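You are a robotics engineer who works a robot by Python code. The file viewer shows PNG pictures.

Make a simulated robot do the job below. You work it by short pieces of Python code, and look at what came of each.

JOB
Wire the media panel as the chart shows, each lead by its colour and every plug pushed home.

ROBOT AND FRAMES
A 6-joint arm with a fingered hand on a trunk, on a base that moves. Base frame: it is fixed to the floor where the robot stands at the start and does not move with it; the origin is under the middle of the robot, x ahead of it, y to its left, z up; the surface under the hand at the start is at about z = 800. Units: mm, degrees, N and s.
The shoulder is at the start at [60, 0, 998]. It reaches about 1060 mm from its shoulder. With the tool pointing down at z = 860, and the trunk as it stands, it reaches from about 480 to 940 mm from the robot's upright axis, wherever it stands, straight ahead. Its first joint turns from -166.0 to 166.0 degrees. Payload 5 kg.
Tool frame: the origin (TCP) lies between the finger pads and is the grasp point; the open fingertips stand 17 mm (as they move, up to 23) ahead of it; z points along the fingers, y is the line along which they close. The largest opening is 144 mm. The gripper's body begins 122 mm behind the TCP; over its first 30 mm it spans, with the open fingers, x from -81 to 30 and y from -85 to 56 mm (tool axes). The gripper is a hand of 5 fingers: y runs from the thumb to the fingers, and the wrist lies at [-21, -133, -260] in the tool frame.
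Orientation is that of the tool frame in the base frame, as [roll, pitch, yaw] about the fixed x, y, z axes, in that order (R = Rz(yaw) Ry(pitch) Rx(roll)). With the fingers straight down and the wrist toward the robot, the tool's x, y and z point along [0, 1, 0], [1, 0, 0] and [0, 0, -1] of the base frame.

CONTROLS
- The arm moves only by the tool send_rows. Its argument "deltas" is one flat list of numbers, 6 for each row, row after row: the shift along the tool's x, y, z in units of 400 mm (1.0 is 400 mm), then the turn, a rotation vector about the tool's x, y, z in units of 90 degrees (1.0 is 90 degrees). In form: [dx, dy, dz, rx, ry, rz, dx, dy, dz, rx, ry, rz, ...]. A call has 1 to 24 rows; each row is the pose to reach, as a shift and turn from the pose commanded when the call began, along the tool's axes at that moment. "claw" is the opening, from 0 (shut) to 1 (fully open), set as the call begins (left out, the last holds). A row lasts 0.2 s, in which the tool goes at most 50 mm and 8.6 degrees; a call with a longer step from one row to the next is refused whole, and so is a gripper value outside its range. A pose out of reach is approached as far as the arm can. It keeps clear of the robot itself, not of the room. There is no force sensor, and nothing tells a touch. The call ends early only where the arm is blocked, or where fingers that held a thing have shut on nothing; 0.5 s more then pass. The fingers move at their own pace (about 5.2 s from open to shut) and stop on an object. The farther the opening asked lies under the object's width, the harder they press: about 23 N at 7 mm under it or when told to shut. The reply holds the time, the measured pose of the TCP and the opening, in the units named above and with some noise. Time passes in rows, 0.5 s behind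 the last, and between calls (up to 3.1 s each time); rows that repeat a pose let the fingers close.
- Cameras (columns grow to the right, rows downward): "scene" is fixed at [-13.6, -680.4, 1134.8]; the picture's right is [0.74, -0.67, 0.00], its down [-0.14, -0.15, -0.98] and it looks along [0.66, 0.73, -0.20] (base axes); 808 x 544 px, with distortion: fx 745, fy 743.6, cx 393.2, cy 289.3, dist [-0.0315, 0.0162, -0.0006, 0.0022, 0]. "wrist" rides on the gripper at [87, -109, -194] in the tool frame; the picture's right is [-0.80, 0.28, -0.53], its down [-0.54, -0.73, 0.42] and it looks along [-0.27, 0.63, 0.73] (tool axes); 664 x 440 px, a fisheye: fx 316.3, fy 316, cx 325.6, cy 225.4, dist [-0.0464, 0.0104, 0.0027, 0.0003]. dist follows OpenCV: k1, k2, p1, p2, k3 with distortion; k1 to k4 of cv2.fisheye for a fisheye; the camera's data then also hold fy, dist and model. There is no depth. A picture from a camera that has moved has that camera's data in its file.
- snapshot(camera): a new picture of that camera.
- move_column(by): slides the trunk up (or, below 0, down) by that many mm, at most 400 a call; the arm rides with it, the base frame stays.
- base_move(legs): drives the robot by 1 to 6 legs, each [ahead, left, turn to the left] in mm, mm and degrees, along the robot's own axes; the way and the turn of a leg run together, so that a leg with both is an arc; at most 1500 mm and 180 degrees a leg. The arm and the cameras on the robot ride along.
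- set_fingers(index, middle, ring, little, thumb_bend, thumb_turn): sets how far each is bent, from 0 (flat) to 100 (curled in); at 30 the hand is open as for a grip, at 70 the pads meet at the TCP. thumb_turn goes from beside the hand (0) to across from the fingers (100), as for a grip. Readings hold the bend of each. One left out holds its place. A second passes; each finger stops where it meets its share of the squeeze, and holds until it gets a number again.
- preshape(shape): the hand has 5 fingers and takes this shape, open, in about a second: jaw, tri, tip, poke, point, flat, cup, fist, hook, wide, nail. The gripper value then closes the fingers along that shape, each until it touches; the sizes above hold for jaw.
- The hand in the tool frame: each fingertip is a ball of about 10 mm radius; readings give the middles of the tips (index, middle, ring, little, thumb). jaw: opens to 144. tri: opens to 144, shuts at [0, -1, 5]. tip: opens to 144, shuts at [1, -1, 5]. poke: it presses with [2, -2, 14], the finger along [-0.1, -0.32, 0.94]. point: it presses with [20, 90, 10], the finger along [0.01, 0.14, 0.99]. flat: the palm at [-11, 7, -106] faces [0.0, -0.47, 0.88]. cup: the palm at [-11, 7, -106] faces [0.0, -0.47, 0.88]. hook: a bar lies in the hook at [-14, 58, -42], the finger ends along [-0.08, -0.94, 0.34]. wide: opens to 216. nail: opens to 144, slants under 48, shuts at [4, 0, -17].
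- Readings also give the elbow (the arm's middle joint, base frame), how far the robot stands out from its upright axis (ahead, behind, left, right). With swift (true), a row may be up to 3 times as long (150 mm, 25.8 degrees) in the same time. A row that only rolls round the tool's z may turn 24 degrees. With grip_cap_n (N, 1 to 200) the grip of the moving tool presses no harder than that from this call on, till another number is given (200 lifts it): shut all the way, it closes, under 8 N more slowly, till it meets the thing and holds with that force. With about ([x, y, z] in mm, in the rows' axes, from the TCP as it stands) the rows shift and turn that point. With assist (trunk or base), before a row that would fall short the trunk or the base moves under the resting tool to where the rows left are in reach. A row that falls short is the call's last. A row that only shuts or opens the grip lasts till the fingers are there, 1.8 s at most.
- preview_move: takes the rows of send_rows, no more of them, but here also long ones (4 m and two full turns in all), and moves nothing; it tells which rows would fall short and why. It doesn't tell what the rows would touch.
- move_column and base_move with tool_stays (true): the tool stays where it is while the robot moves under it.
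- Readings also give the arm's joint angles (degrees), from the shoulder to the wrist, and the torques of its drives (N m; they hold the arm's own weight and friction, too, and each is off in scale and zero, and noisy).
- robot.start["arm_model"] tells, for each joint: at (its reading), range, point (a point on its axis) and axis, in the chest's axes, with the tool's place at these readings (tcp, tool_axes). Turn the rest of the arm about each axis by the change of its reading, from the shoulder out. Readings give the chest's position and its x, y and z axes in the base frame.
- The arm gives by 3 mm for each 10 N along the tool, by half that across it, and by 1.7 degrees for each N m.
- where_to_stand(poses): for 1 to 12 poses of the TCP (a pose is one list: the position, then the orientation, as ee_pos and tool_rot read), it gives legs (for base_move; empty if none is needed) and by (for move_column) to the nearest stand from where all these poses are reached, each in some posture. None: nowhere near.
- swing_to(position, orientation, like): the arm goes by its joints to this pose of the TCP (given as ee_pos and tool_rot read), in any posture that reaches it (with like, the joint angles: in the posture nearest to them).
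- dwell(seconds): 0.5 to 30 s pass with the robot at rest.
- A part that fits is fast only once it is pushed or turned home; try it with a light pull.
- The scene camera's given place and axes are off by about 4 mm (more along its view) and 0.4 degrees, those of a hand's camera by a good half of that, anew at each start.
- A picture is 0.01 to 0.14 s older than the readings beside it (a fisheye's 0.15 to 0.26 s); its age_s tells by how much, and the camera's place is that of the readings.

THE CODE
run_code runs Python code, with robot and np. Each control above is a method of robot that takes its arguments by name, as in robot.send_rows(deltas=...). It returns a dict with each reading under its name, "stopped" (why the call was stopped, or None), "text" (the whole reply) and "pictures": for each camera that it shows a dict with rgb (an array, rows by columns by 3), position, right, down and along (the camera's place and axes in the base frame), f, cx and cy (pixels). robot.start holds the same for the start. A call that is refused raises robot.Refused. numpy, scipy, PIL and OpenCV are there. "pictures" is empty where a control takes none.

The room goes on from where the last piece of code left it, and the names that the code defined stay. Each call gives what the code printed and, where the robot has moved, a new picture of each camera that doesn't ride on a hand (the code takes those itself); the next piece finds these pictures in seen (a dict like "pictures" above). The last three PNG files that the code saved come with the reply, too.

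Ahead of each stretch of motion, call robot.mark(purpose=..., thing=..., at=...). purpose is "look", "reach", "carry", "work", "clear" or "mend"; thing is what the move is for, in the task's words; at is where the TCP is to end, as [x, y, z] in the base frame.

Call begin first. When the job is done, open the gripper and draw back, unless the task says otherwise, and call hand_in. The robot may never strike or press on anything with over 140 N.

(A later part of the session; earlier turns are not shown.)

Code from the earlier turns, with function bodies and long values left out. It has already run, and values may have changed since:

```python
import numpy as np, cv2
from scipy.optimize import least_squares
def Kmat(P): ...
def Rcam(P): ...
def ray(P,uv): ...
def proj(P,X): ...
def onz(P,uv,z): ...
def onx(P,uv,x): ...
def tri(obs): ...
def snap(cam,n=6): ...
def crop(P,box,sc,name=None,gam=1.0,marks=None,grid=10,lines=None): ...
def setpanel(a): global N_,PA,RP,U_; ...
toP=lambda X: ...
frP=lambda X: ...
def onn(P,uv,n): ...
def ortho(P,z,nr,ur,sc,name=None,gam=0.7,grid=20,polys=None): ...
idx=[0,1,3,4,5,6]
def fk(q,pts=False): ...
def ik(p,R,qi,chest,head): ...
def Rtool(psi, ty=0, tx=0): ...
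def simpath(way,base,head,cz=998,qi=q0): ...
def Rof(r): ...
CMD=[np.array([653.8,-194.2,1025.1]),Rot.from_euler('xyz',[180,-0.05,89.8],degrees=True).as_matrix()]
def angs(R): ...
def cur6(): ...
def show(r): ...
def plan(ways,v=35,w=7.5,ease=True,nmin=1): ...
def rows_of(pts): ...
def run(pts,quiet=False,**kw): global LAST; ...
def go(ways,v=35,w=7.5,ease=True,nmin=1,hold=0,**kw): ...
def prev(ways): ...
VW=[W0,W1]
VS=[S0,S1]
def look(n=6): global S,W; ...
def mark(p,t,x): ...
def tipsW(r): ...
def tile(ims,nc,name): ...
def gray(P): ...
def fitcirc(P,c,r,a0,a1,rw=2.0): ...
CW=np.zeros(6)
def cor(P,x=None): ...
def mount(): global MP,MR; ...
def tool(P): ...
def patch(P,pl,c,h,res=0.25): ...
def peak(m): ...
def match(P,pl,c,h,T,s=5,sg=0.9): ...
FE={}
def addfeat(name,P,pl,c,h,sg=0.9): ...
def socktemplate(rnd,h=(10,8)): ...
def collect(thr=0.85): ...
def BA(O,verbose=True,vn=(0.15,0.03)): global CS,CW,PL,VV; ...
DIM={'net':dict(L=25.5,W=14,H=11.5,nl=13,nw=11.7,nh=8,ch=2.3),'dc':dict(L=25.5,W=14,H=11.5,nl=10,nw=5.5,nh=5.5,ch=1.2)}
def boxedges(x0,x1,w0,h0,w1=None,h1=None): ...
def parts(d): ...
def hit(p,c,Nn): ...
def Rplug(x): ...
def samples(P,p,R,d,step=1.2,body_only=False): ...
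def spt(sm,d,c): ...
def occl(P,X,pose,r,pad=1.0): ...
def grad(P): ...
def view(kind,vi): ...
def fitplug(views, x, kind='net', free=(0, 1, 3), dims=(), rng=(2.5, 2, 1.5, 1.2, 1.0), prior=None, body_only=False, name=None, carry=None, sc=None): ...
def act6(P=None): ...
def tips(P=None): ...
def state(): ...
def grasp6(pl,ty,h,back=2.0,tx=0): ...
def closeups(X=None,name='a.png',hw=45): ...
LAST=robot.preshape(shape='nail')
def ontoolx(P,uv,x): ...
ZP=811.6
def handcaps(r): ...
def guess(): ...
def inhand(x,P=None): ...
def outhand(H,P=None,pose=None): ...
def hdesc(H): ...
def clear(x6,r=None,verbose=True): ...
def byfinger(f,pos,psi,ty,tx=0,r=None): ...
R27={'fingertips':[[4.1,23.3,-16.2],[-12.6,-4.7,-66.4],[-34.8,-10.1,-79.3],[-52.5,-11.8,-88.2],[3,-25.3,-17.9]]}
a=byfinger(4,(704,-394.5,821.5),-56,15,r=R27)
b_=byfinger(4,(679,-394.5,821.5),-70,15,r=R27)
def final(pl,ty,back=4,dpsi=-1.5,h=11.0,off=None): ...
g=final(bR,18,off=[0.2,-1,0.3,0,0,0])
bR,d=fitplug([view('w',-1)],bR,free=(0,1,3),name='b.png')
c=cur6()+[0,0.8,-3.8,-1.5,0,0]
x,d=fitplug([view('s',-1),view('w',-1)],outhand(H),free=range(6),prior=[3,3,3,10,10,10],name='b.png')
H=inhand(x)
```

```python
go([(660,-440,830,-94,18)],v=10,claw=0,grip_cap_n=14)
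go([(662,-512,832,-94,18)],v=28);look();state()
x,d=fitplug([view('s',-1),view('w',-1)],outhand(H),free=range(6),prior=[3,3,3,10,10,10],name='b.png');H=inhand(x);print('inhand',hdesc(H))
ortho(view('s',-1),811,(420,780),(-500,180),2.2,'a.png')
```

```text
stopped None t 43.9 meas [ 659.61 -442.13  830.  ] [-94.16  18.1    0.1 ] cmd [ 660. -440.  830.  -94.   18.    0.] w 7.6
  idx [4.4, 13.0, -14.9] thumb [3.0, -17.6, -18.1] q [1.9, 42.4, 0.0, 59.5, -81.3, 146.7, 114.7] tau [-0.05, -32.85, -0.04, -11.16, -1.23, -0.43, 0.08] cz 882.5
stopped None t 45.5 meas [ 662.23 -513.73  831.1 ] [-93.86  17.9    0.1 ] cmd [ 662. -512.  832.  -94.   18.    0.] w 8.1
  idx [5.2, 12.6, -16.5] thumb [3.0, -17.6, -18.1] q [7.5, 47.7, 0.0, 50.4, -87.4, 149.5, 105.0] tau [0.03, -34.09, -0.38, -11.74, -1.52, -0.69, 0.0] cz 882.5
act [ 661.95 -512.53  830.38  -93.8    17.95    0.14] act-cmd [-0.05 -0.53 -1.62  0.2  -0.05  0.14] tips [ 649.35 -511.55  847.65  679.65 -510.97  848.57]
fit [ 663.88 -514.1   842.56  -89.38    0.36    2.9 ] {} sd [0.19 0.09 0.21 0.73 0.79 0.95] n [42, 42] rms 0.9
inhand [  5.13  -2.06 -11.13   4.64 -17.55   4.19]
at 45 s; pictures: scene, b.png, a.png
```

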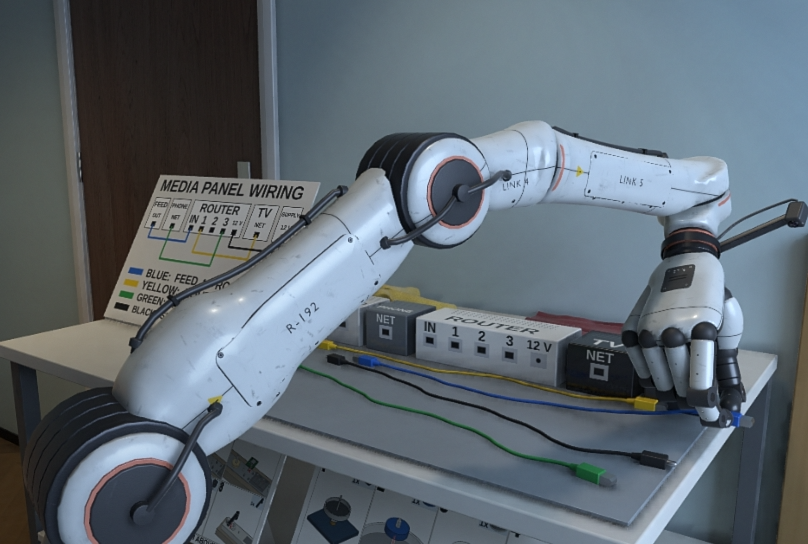

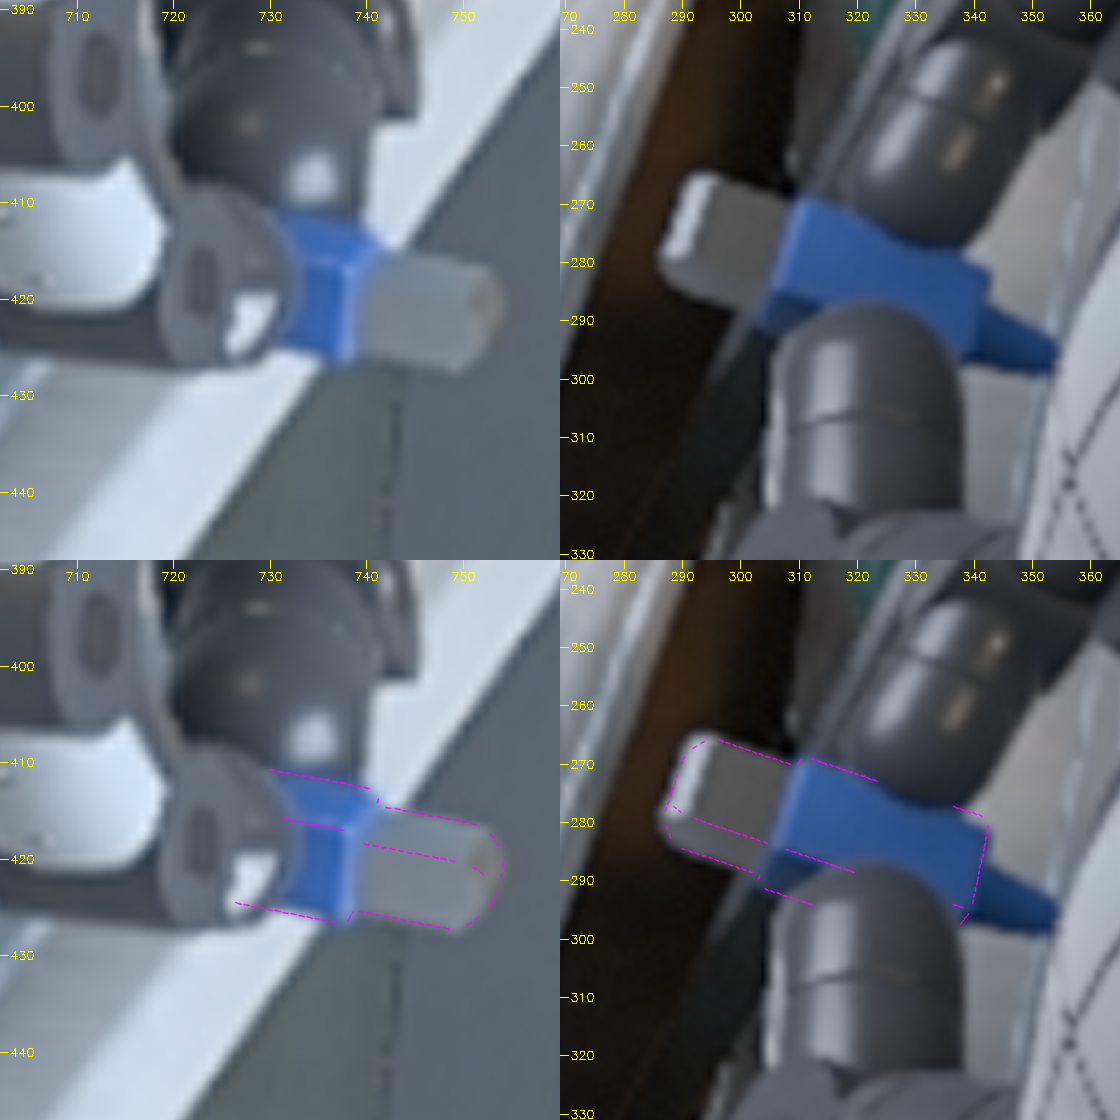

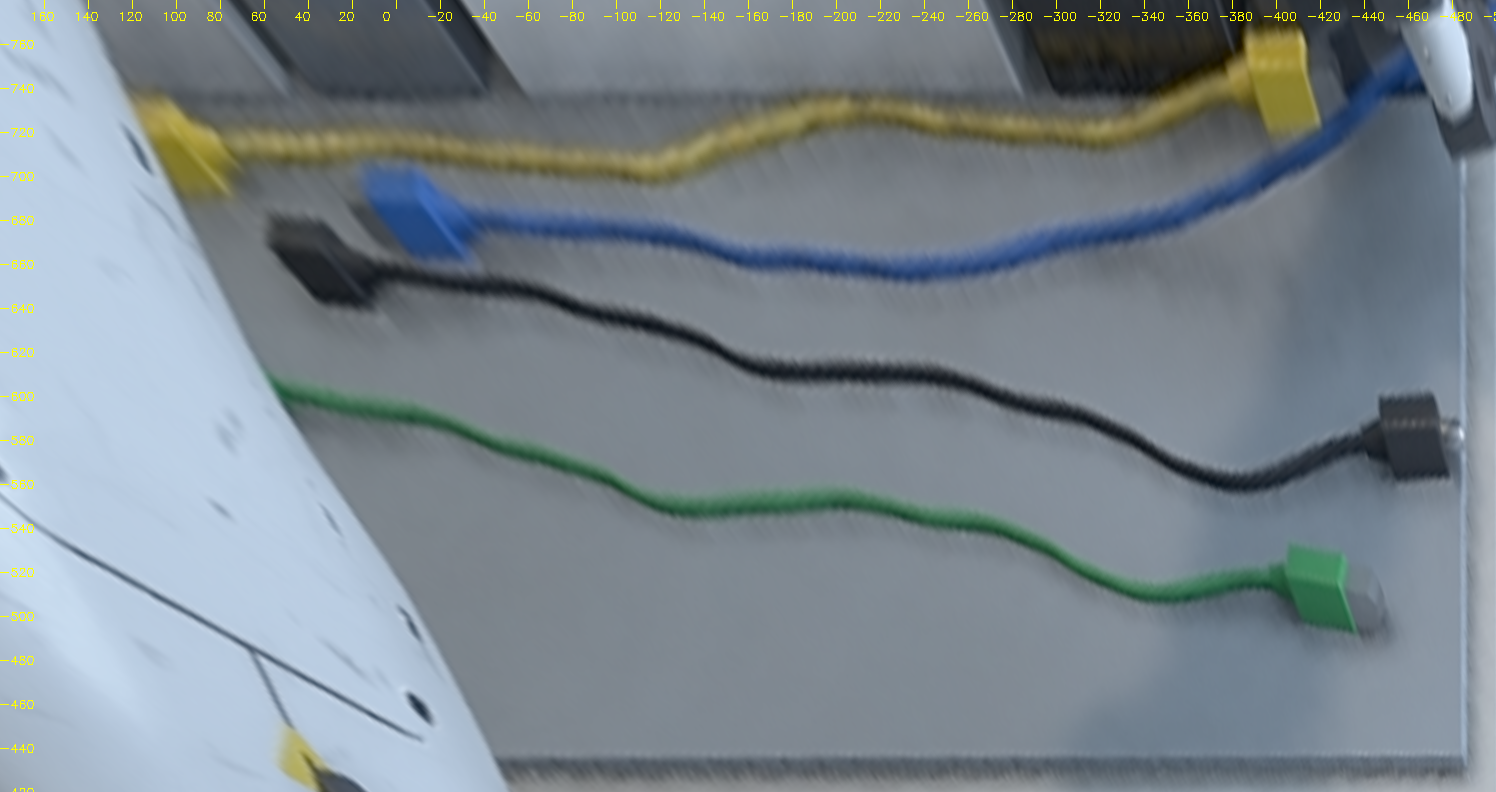

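```python
def toolfor(x,H):
    R=Rplug(x)@H[1].T;p=frP(x[:3])-R@H[0];return np.r_[toP(p),angs(R)]
def seat(k,gap=0,roll=0):
    c=FE[k]['c'];return np.array([c[0]-12.4-gap,c[1],c[2],0.15,0,roll])
pre=toolfor(seat('IN',13.6+14,roll=1.5),H);print(pre);clear(toolfor(seat('IN',roll=1.5),H),VW[-1]['r'])
go([(640,-450,848,-50,18),(650,-300,858,-12,18)],v=32);look();state()
x,d=fitplug([view('s',-1),view('w',-1)],outhand(H),free=range(6),prior=[3,3,3,10,10,10],name='b.png');print('inhand',hdesc(inhand(x)))
```

```text
[704.05 -80.07 827.65  -4.28  17.7   -1.29]
clear boxes (np.float64(4.6), 1) chart (np.float64(94.5), 15)
stopped None t 48.6 meas [ 648.19 -300.96  859.1 ] [-12.12  18.    -0.1 ] cmd [ 650. -300.  858.  -12.   18.    0.] w 7.4
  idx [6.1, 12.7, -14.8] thumb [3.0, -17.6, -18.1] q [-16.8, 1.4, 0.0, 113.4, -67.2, 80.2, 108.2] tau [0.34, -19.06, 0.15, -13.52, -2.12, -0.66, 0.0] cz 884.1
act [ 647.52 -301.2   859.18  -12.04   17.97   -0.02] act-cmd [-2.48 -1.2   1.18 -0.04 -0.03 -0.02] tips [ 646.08 -313.87  875.15  648.52 -283.41  877.32]
fit [ 649.45 -298.13  873.37   -7.09    3.38    1.02] {} sd [0.16 0.38 0.69 2.01 4.1  1.5 ] n [50] rms 1.12
inhand [  5.56  -3.4  -13.11   5.1  -14.52   2.61]
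at 49 s; pictures: scene, b.png
```

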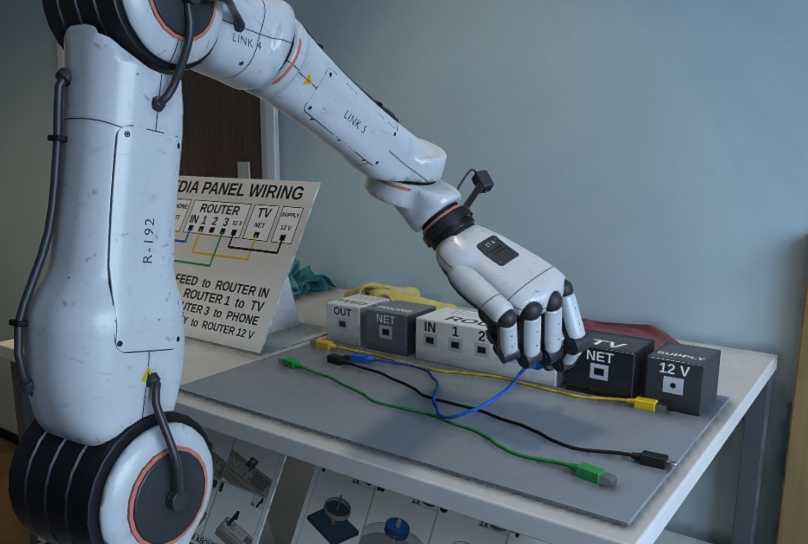

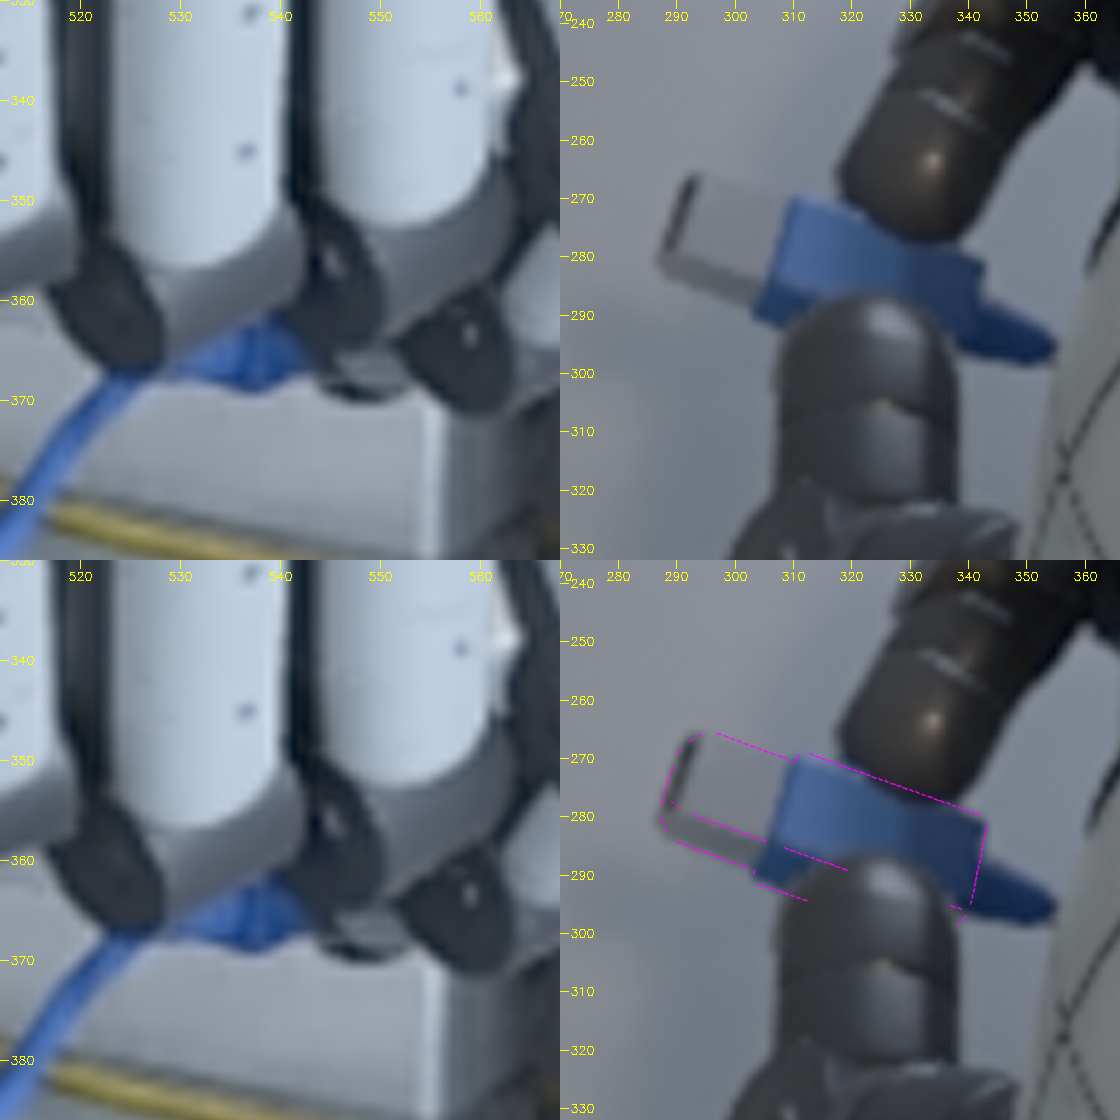

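```python
def sockview(k,x=None,name='a.png',kind='net'):
    c=FE[k]['c'];ims=[]
    for P in(view('s',-1),view('w',-1)):
        X=frP(c+[-14,0,3]);cc=np.round(proj(P,X));h=int(48*P['f']/np.linalg.norm(X-P['position']));L=[]
        for a,b in(((3.4,3.4) if kind=='dc' else (6.5,4.8)),(12.5,10.8)):
            q=proj(P,frP(c+np.array([[0,a,b],[0,-a,b],[0,-a,-b],[0,a,-b]])));L+=[(q[i],q[(i+1)%4]) for i in range(4)]
        ims.append(crop(P,(*(cc-h),*(cc+h)),420/h,None,0.6,lines=L))
    tile(ims,2,name)
def report(k,x,kind='net'):
    tip=toP(frP(x[:3])+Rplug(x)[:,0]*(DIM[kind]['L']/2+DIM[kind]['nl']));print('plug',x,'tip - socket',tip-FE[k]['c'],'centre - seat',(x-seat(k))[:3]);return tip-FE[k]['c']
go([(655,-130,845,-5,17.7,-1),pre],v=32);look();state()
x,d=fitplug([view('w',-1)],outhand(H),free=range(6),prior=[1,1,.3,2,.7,1],name='b.png');print('inhand',hdesc(inhand(x)));report('IN',x);sockview('IN')
```

```text
stopped None t 51.6 meas [702.27 -80.93 827.3 ] [-4.18 17.6  -1.24] cmd [704.05 -80.07 827.65  -4.28  17.7   -1.29] w 7.4
  idx [6.1, 12.7, -14.8] thumb [3.6, -16.4, -17.9] q [-40.0, 17.7, 0.0, 97.9, -69.7, 92.5, 114.4] tau [0.25, -24.61, -0.51, -12.87, -2.09, -0.32, 0.0] cz 883.3
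act [703.55 -83.1  827.7   -4.22  17.81  -1.33] act-cmd [-0.5  -3.03  0.05  0.06  0.11 -0.04] tips [703.92 -95.49 843.94 702.75 -66.18 845.46]
fit [705.15 -81.09 839.92   2.     0.24   0.96] {} sd [0.14 0.29 0.32 1.06 0.72 0.9 ] n [36] rms 0.79
inhand [  5.13  -1.84 -11.24   6.5  -17.32   4.26]
plug [705.15 -81.09 839.92   2.     0.24   0.96] tip - socket [-14.69  -2.32   0.27] centre - seat [-28.17  -3.23   0.16]
at 52 s; pictures: scene, b.png, a.png
```

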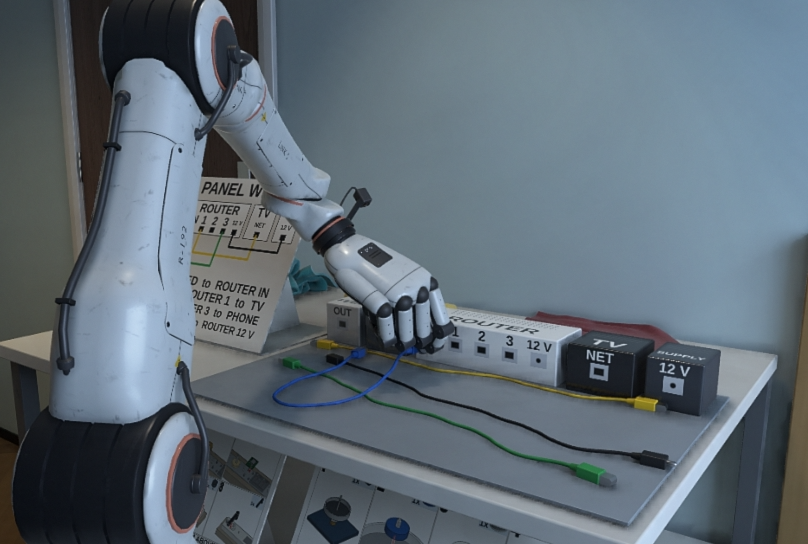

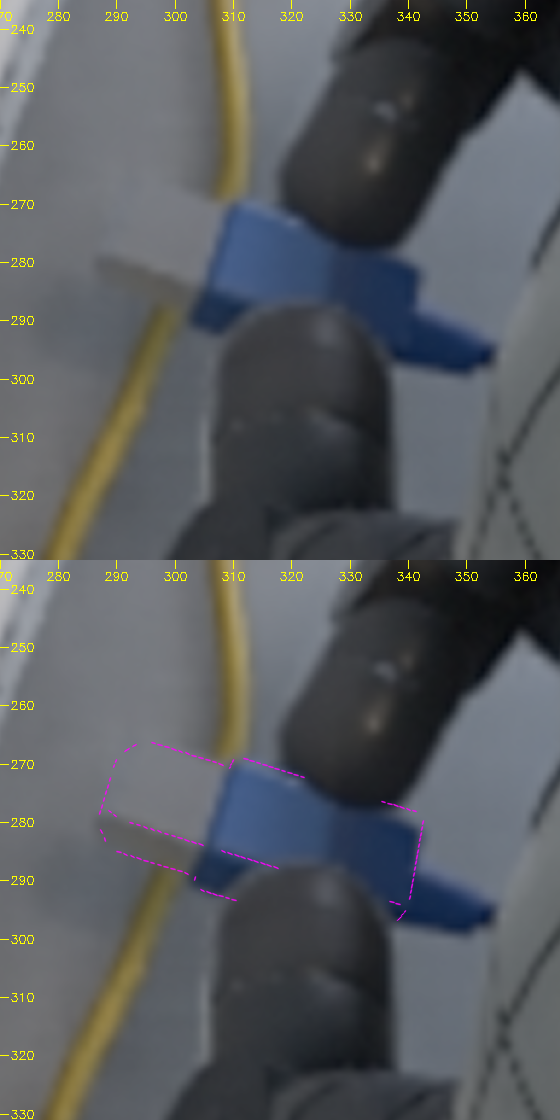

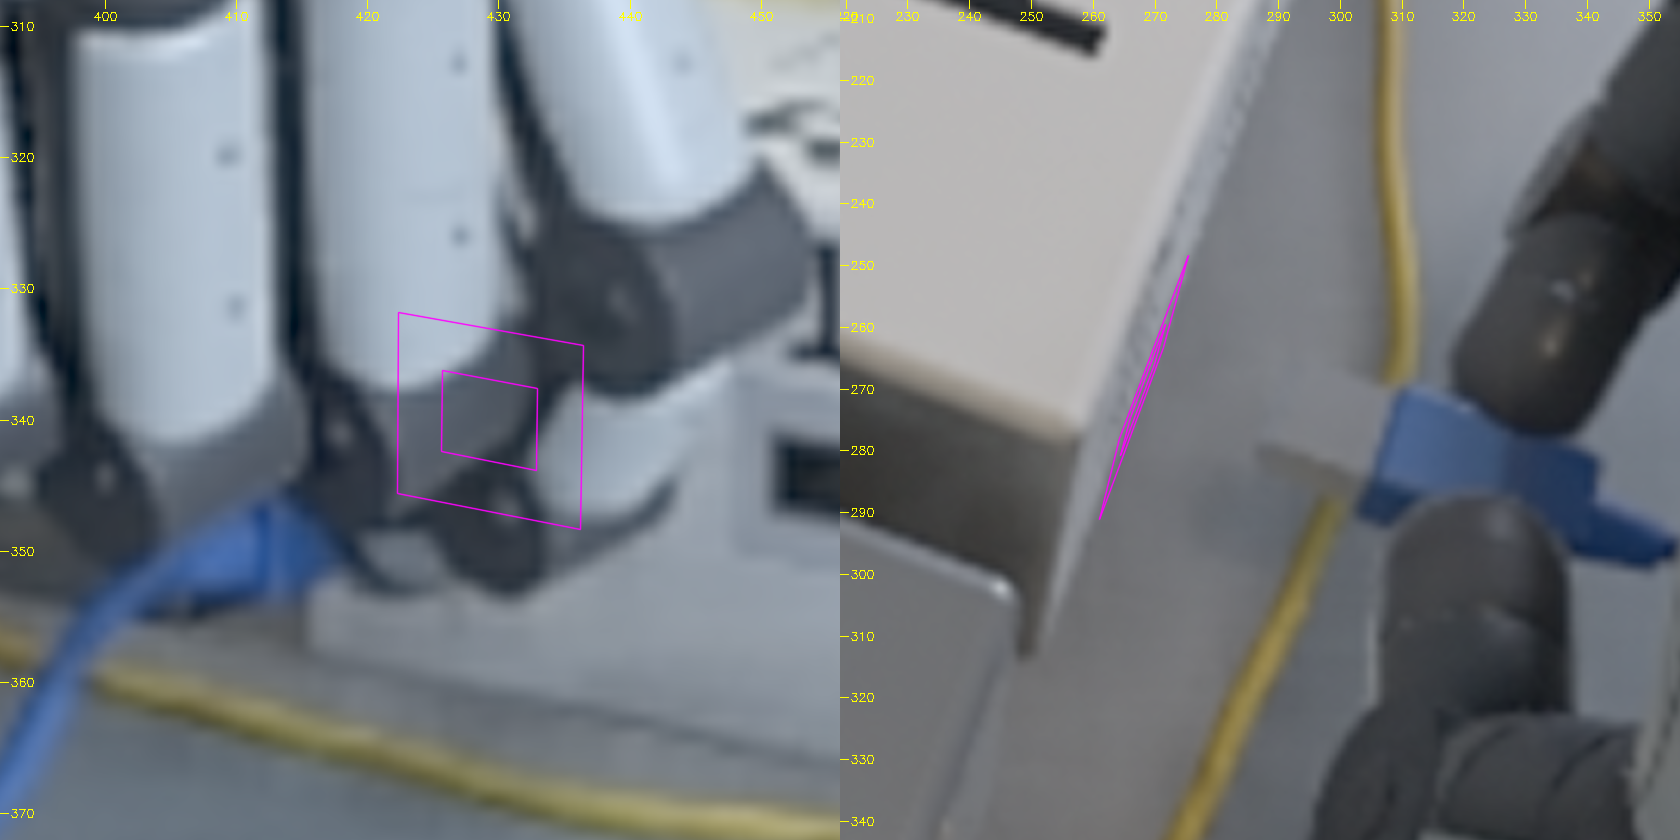

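```python
import time
t0=time.time()
O=collect()
keep={}
for o in O: keep.setdefault(o[0],[]).append(o)
print({k:[o[1] for o in v] for k,v in keep.items() if k>9})
O=[o for o in O if o[0] not in(5,6,7,11,12)]
BA(O,vn=(0.45,0.06));print(time.time()-t0, VV[len(VW)-1])
def localize(vi=-1,verbose=True):
    P=VW[vi];L=[]
    for k,F in FE.items():
        if F['pl']!='top':continue
        m=match(P,'top',F['c'],F['h'],F['T'],s=3)
        if m and m[1]>0.85:L.append((k,m[0]))
    P['dv']=np.zeros(6)
    if L:
        X=frP([FE[k]['c'] for k,_ in L]);uv=np.array([u for _,u in L])
        s=least_squares(lambda v:np.r_[((proj(cor(P,CW+v),X)-uv)/0.2).ravel(),v/np.array([.45]*3+[.06]*3)],np.zeros(6));P['dv']=s.x
        if verbose: print('loc',[k for k,_ in L],s.x,'res',round(float(np.sqrt((s.fun[:-6]**2).mean())*.2),2))
def tool(P):
    Q=cor(P,P.get('dv',np.zeros(6)));R=Rcam(Q).T@MR.T;return Q['position']-R@MP,R
def view(kind,vi):
    P=(VW if kind=='w' else VS)[vi];grad(P);Q=cor(P,CW+P.get('dv',0)) if kind=='w' else cor(P);Q['pose']=tool(VW[vi]);return Q
print(MP);mount();print(MP)
for i in(-3,-1): localize(i)
state()
def overlay(x,kind='net',name='c.png',views=None):
    ims=[];raw=[];d=DIM[kind]
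    for P in views or (view('s',-1),view('w',-1)):
        p,R=frP(x[:3]),Rplug(x);c=np.round(proj(P,p));hw=int(34*P['f']/np.linalg.norm(p-P['position']))+1
        A,T=spt(samples(P,p,R,d,0.8),d,R.T@(P['position']-p));X=p+A@R.T
        ims.append(crop(P,(*(c-hw),*(c+hw)),300/hw,None,0.6,lines=list(zip(proj(P,X-.3*T@R.T),proj(P,X+.3*T@R.T)))));raw.append(crop(P,(*(c-hw),*(c+hw)),300/hw,None,0.6))
    tile(raw+ims,len(ims),name)
x0,d=fitplug([view('s',-3),view('w',-3)],outhand(H,VW[-3]),free=range(6),prior=[3,3,3,10,10,10]);H=inhand(x0,VW[-3]);print(hdesc(H))
x,d=fitplug([view('w',-1)],outhand(H),free=range(6),prior=[1,1,.3,1,.7,1]);report('IN',x);overlay(x)
```

```text
{16: ['SU', 'LY'], 17: ['LY'], 22: ['R2', 'T', 'V', 'SU', 'LY'], 23: ['PH', 'NE', 'R', 'OU', 'TE', 'R2', 'T']}
cost 33.97055587579822 {0: (19, 0.06), 1: (20, 0.06), 2: (5, 0.04), 3: (2, 0.1), 4: (2, 0.06), 8: (2, 0.06), 9: (2, 0.05), 16: (2, 0.03), 17: (1, 0.04), 22: (5, 0.04), 23: (7, 0.02), -1: (18, 0.05)}
CW [ 0.25 -0.13 -1.    0.13 -0.16 -0.07] CS [-1.44 -2.28 -0.8  -0.07  0.06  0.13] planes [872.29 840.17 746.48] 0.04517850822536141
tips [-0.03  0.13 -0.22 -0.86 -0.94  1.45  0.16  0.12  1.26 -0.12 -0.58 -0.16  0.66 -0.36  0.74 -0.38]
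V rms [0.3  0.75 0.19 0.03 0.02 0.01]
{'FEED': [746.7, 89.8, 840.2], 'PHONE': [746.6, 2.8, 840.2], 'IN': [746.6, -78.9, 840.2], '1': [746.5, -122.7, 840.2], '2': [746.5, -166.8, 840.2], '3': [746.4, -210.7, 840.2], '12V': [746.4, -254.7, 840.2], 'TV': [746.3, -339.6, 840.2], 'SUP': [746.3, -433.6, 840.2]}
5.305834531784058 [ 0.1   0.83 -0.11  0.02  0.    0.03]
[  87.01 -109.5  -193.14]
[  86.24 -109.42 -193.4 ]
loc ['PH', 'NE', 'R', 'OU', 'TE', 'R2', 'T'] [ 0.12  0.78 -0.13  0.03  0.01  0.03] res 0.03
act [703.82 -82.25 827.27  -4.18  17.74  -1.27] act-cmd [-0.23 -2.18 -0.37  0.1   0.03  0.01] tips [704.22 -94.66 843.51 703.03 -65.35 845.05]
fit [ 664.16 -513.8   842.55  -91.49    1.03    3.46] {} sd [0.21 0.1  0.22 0.74 0.8  0.94] n [39, 46] rms 1.15
[  4.18  -2.16 -11.46   2.41 -16.87   4.04]
fit [704.7  -79.62 839.45  -1.94   0.99   1.31] {} sd [0.16 0.21 0.3  0.55 0.69 1.28] n [34] rms 0.97
plug [704.7  -79.62 839.45  -1.94   0.99   1.31] tip - socket [-15.98  -1.64  -0.28] centre - seat [-29.46  -0.76  -0.72]
at 52 s; pictures: c.png
```

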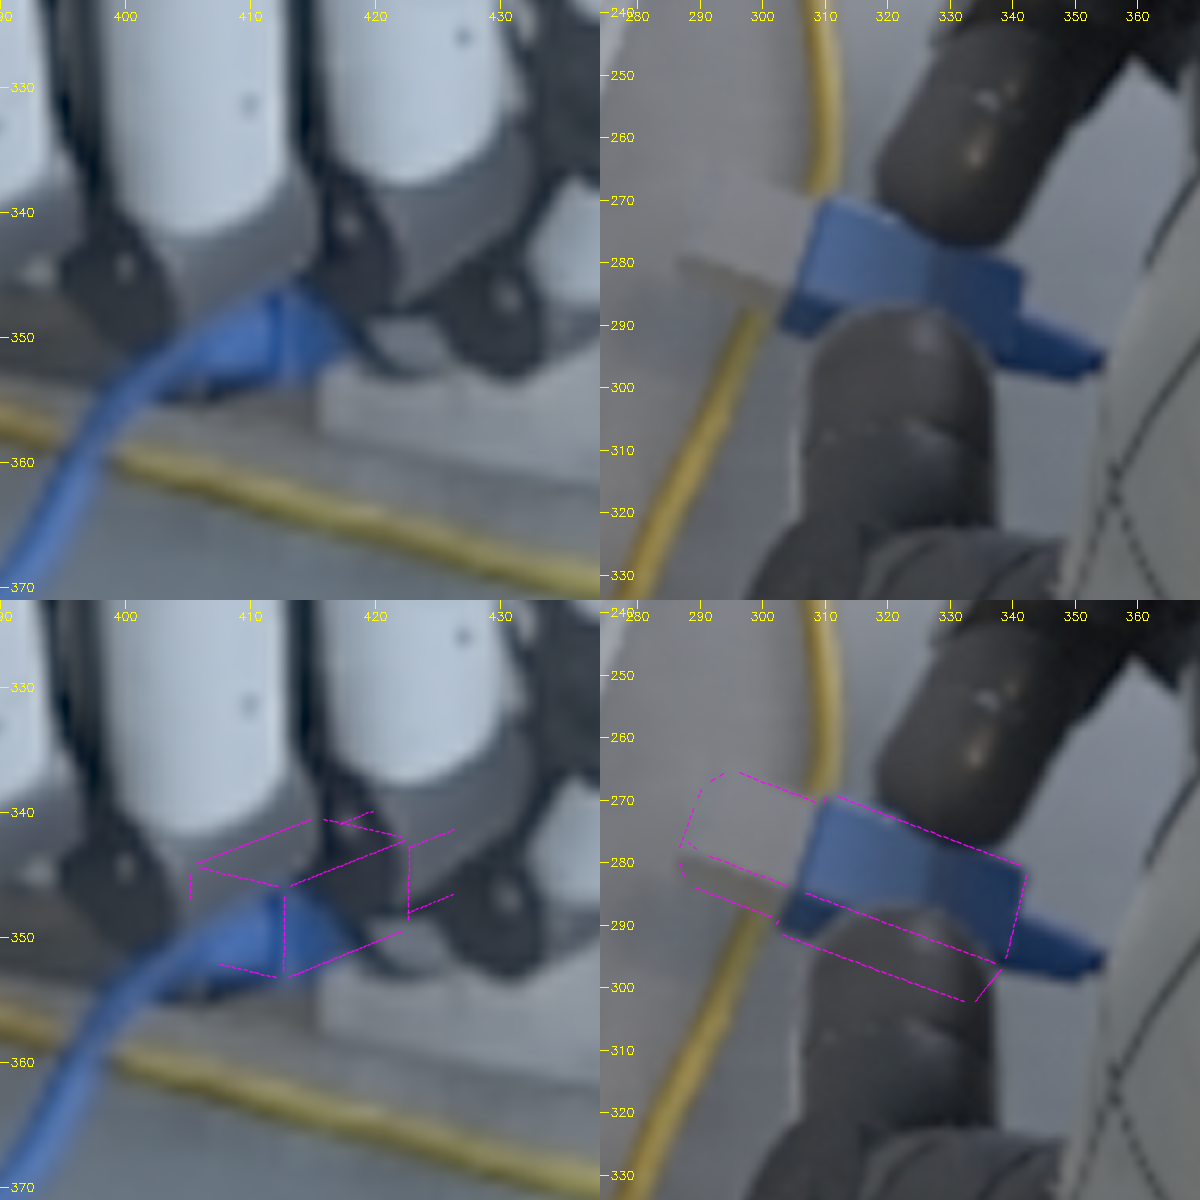

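```python
def look(n=6):
    global W,S
    W=snap('wrist',n);S=snap('scene',n);W['r']=S['r']={k:v for k,v in LAST.items() if k!='pictures'};W['cmd']=S['cmd']=(CMD[0].copy(),CMD[1].copy());VW.append(W);VS.append(S);localize(-1,False);return len(VW)-1
def track(k,kind='net',name='c.png'):
    x,d=fitplug([view('w',-1)],outhand(H),kind,free=range(6),prior=[2,1,.3,1,.7,1],body_only=(kind=='dc'));print('inhand',hdesc(inhand(x)));e=report(k,x,kind);overlay(x,kind,name);return x,e
mark('work','blue lead, plug into ROUTER IN',cur6()+[31,1.4,0.4,0,0,0])
go([cur6()+[15,1.4,0.4,0.7,0,0]],v=8);look();state();x,e=track('IN')
```

```text
stopped None t 52.9 meas [718.14 -79.48 826.3 ] [-3.71 17.6  -1.33] cmd [719.05 -78.67 828.05  -3.58  17.7   -1.29] w 7.4
  idx [6.1, 12.7, -14.8] thumb [4.2, -16.6, -17.4] q [-39.4, 19.6, 0.0, 95.1, -69.9, 92.7, 112.9] tau [0.12, -25.63, 0.24, -12.3, -2.2, -0.41, 0.06] cz 883.3
act [719.01 -81.53 828.38  -3.69  17.65  -1.36] act-cmd [-0.04 -2.85  0.33 -0.11 -0.05 -0.08] tips [719.54 -93.9  844.63 718.83 -64.46 845.83]
fit [720.15 -78.79 840.63  -1.53   0.93   1.48] {} sd [0.11 0.24 0.33 0.6  0.71 1.11] n [36] rms 1.24
inhand [  4.65  -2.51 -11.45   2.23 -16.66   3.52]
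plug [720.15 -78.79 840.63  -1.53   0.93   1.48] tip - socket [-0.52 -0.62  0.88] centre - seat [-14.01   0.07   0.46]
at 53 s; pictures: scene, c.png
```

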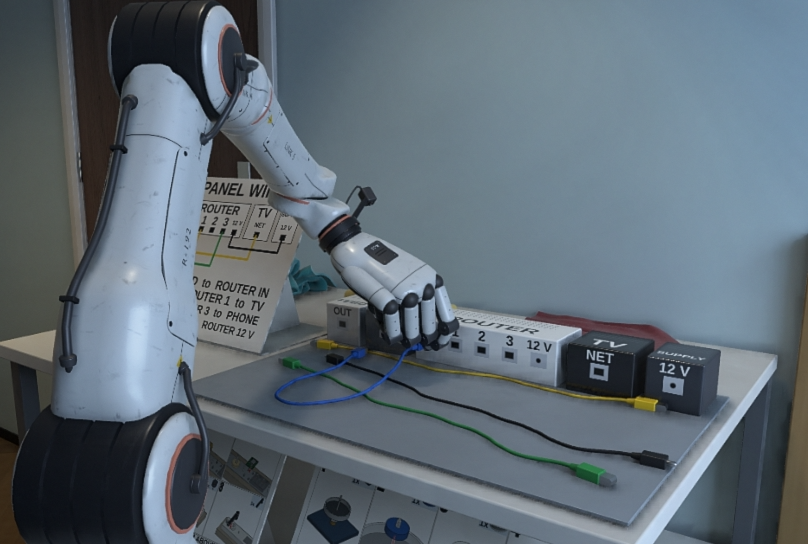

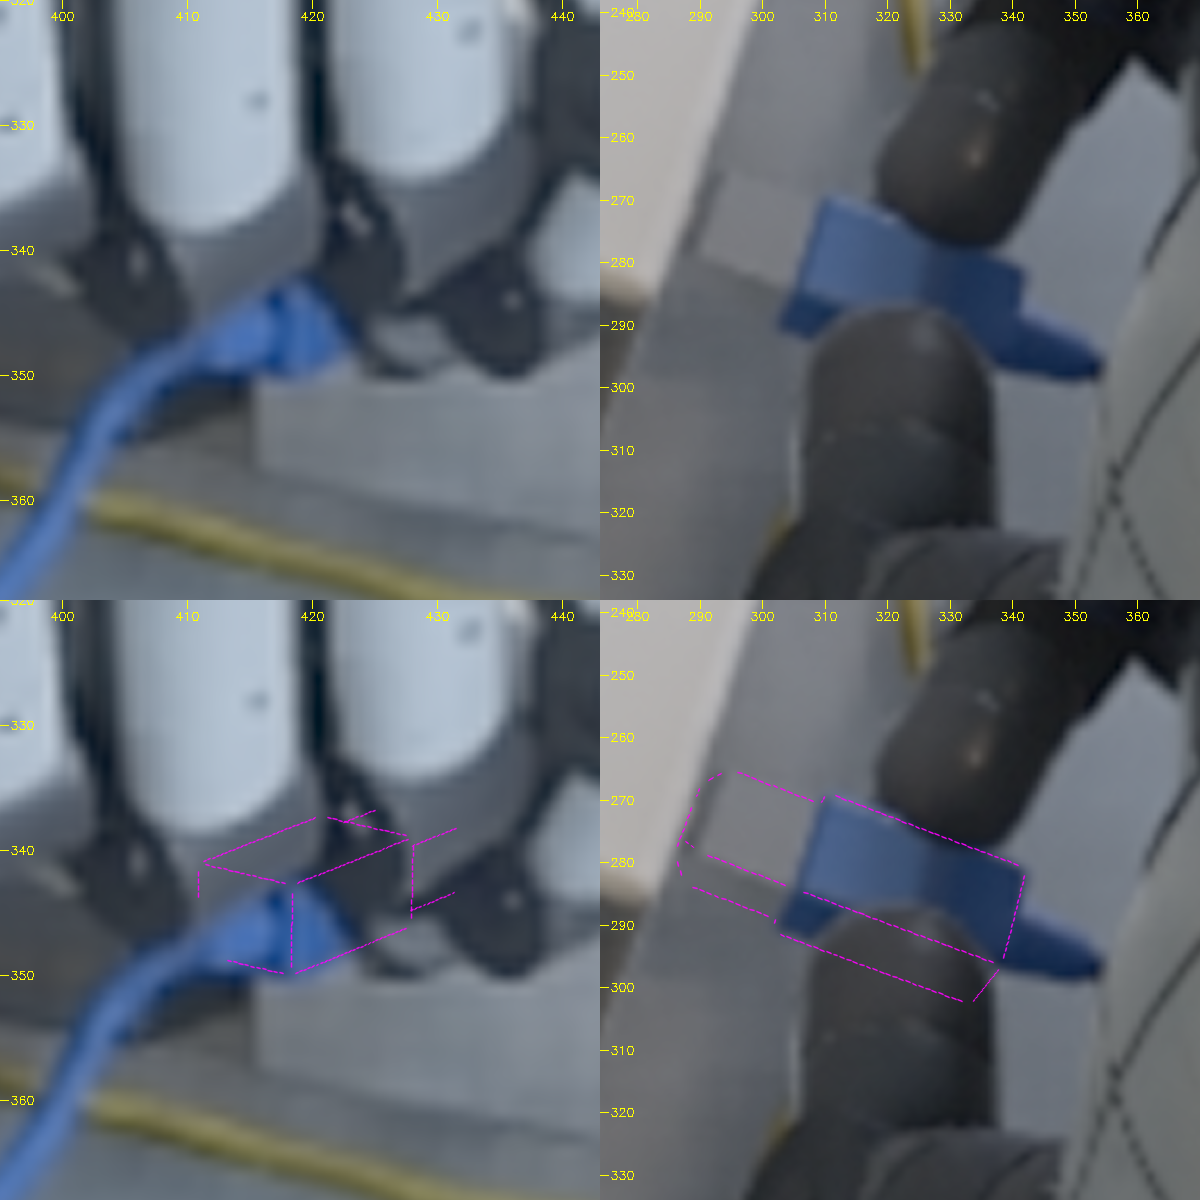

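```python
go([cur6()+[9,0.3,-0.5,0,0,0]],v=4);look();state();x,e=track('IN')
```

```text
stopped None t 54.2 meas [725.58 -79.15 828.5 ] [-3.72 17.7  -1.33] cmd [728.05 -78.37 827.55  -3.58  17.7   -1.29] w 8.5
  idx [5.5, 12.9, -15.4] thumb [2.3, -17.2, -18.6] q [-39.0, 20.8, 0.0, 93.5, -70.0, 92.8, 112.4] tau [0.63, -26.1, 0.05, -13.33, -2.61, -0.97, 0.12] cz 883.3
act [726.66 -81.14 828.2   -3.73  17.77  -1.41] act-cmd [-1.39 -2.77  0.66 -0.16  0.07 -0.12] tips [726.38 -93.65 844.86 724.33 -63.31 846.19]
fit [726.25 -78.7  840.33   0.16   0.76   2.33] {} sd [0.14 0.22 0.29 0.7  0.7  1.1 ] n [31] rms 1.16
inhand [  3.18  -2.11 -11.77   4.04 -16.88   4.97]
plug [726.25 -78.7  840.33   0.16   0.76   2.33] tip - socket [5.59 0.23 0.5 ] centre - seat [-7.9   0.16  0.16]
at 54 s; pictures: scene, c.png
```

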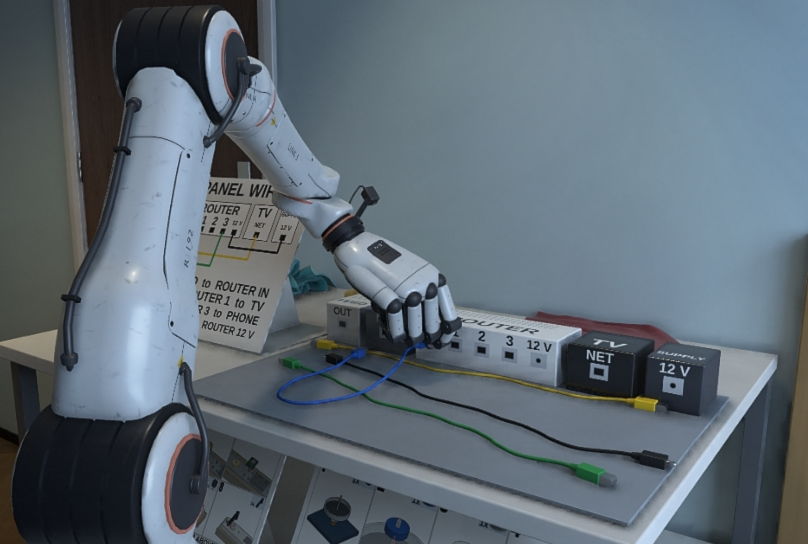

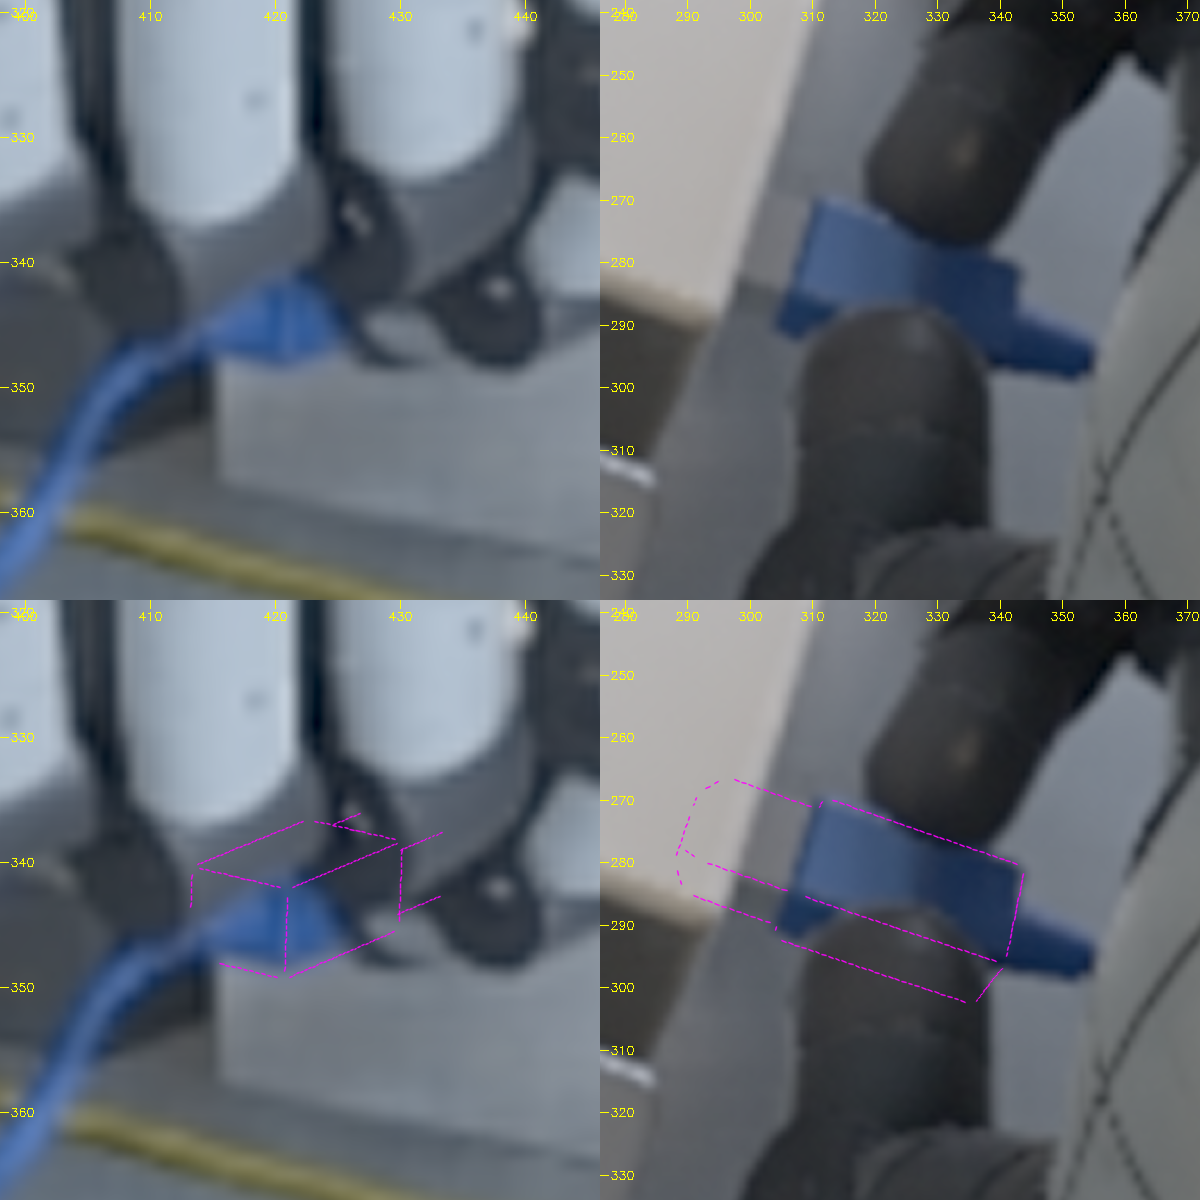

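```python
go([cur6()+[10.5,0,0,0,0,0]],v=4,claw=0,grip_cap_n=20);look();state();x,e=track('IN')
```

```text
stopped None t 55.4 meas [734.14 -78.87 828.1 ] [-3.79 17.9  -1.24] cmd [738.55 -78.37 827.55  -3.58  17.7   -1.29] w 8.0
  idx [5.5, 12.9, -15.4] thumb [1.8, -15.7, -17.6] q [-38.7, 22.1, 0.0, 91.8, -70.1, 92.9, 111.9] tau [1.65, -25.89, 0.15, -15.66, -3.67, -2.99, 0.36] cz 883.2
act [734.13 -80.71 827.98  -3.92  17.77  -1.4 ] act-cmd [-4.42 -2.34  0.43 -0.34  0.07 -0.11] tips [733.81 -93.22 844.63 731.58 -64.38 844.9 ]
fit [732.71 -78.64 840.1    1.76   0.75   2.22] {} sd [0.15 0.21 0.3  0.6  0.7  1.09] n [20] rms 1.15
inhand [  2.23  -1.68 -12.06   5.91 -16.8    5.41]
plug [732.71 -78.64 840.1    1.76   0.75   2.22] tip - socket [12.05  1.02  0.27] centre - seat [-1.44  0.22 -0.07]
at 55 s; pictures: scene, c.png
```

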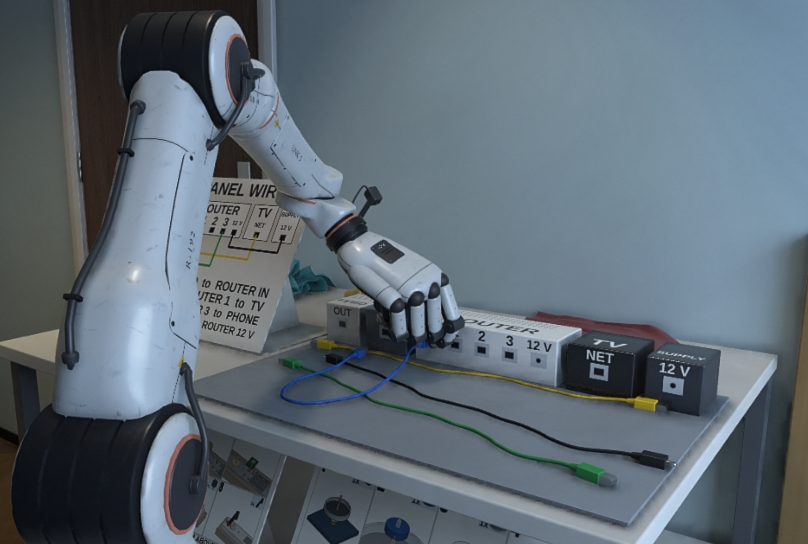

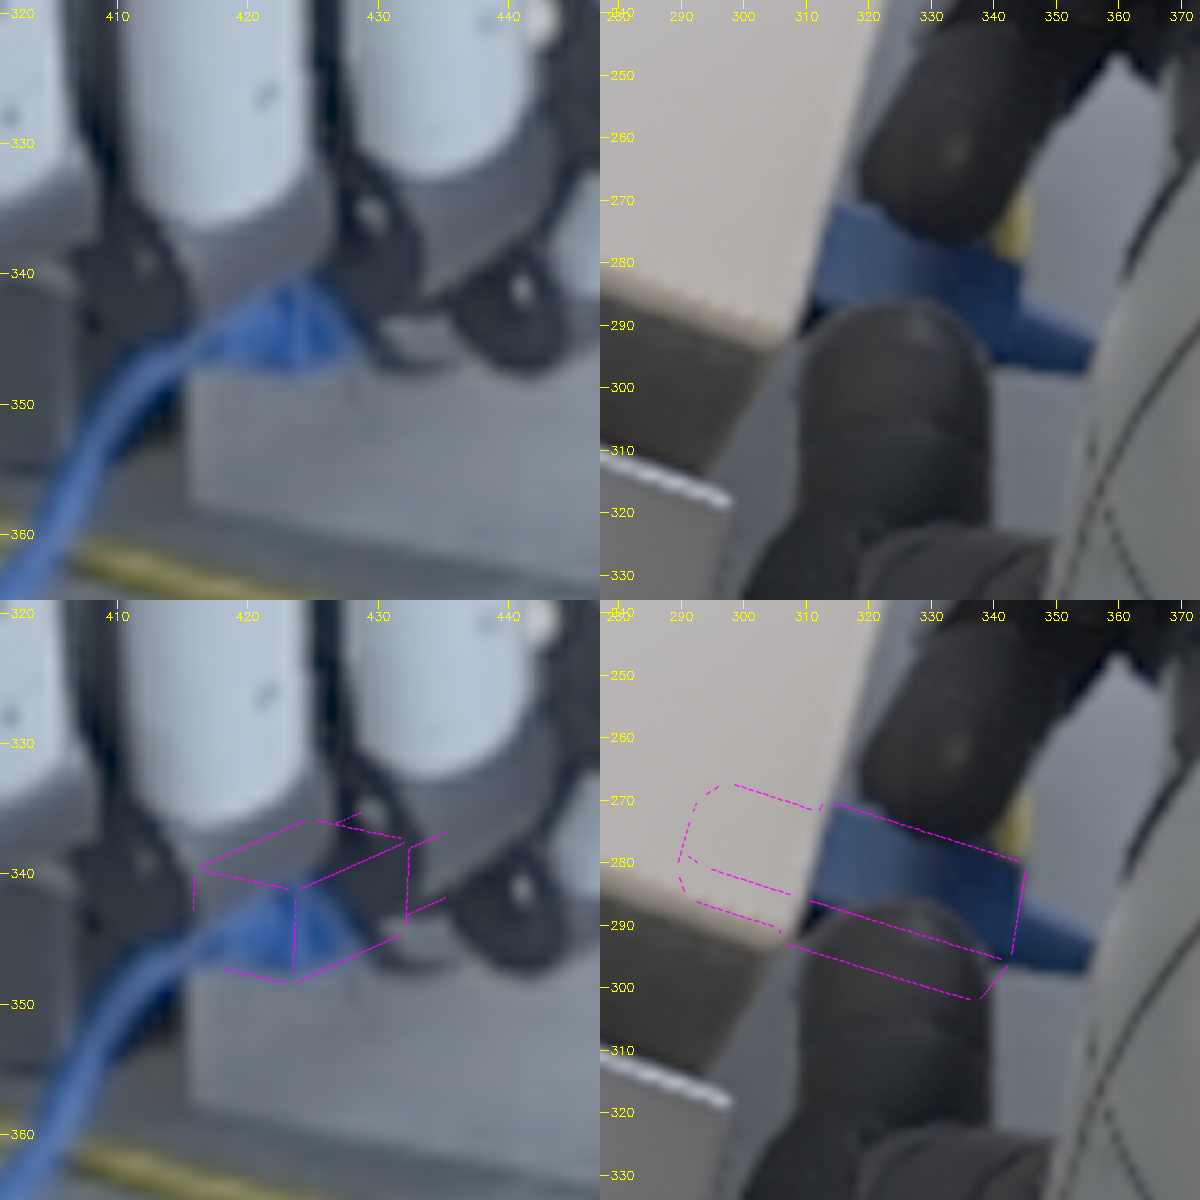

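```python
def force(r0,r1=None):
    r1=r1 or LAST;q=np.array(r1['joint angles']);J=[]
    for i in idx:
        dq=q.copy();dq[i]+=0.01;J.append(toP(fk(dq)[0]-fk(q)[0])/np.radians(0.01)/1000)
    w=1/np.array([.4,.6,.4,.12,.12,.08]);dt=(np.array(r1['joint torques'])-r0['joint torques'])[idx]
    F=np.linalg.lstsq(np.array(J)*w[:,None],dt*w,rcond=None)[0];print('force on world (n,u,z)',F);return F
R0=VW[-3]['r'];force(R0,VW[-2]['r']);force(R0)
run([cur6()+[1.5,0,0,0,0,0],cur6()+[3,0,0,0,0,0]]);look();state();x,e=track('IN');force(R0)
```

```text
force on world (n,u,z) [ 2.5  -0.05  0.27]
force on world (n,u,z) [11.81  0.29 -1.64]
stopped None t 56.2 meas [736.38 -80.79 828.6 ] [-3.69 18.   -1.24] cmd [741.55 -78.37 827.55  -3.58  17.7   -1.29] w 7.9
  idx [5.5, 12.9, -15.4] thumb [1.9, -16.3, -19.0] q [-38.6, 22.2, 0.0, 91.6, -70.1, 92.8, 111.8] tau [0.75, -27.46, 0.14, -16.98, -4.12, -3.78, 0.58] cz 883.2
act [736.54 -80.6  828.21  -3.81  17.86  -1.27] act-cmd [-5.01 -2.23  0.66 -0.24  0.16  0.02] tips [736.22 -93.14 844.83 733.64 -63.66 846.51]
fit [737.35 -76.25 840.34  -4.6    1.05   2.26] {} sd [2.02 0.38 0.3  1.07 0.72 1.04] n [15] rms 1.37
inhand [  4.24  -4.13 -11.48  -0.84 -16.83   3.26]
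plug [737.35 -76.25 840.34  -4.6    1.05   2.26] tip - socket [16.61  0.54  0.65] centre - seat [3.19 2.62 0.18]
force on world (n,u,z) [14.51  1.88  0.07]
at 56 s; pictures: scene, c.png
```

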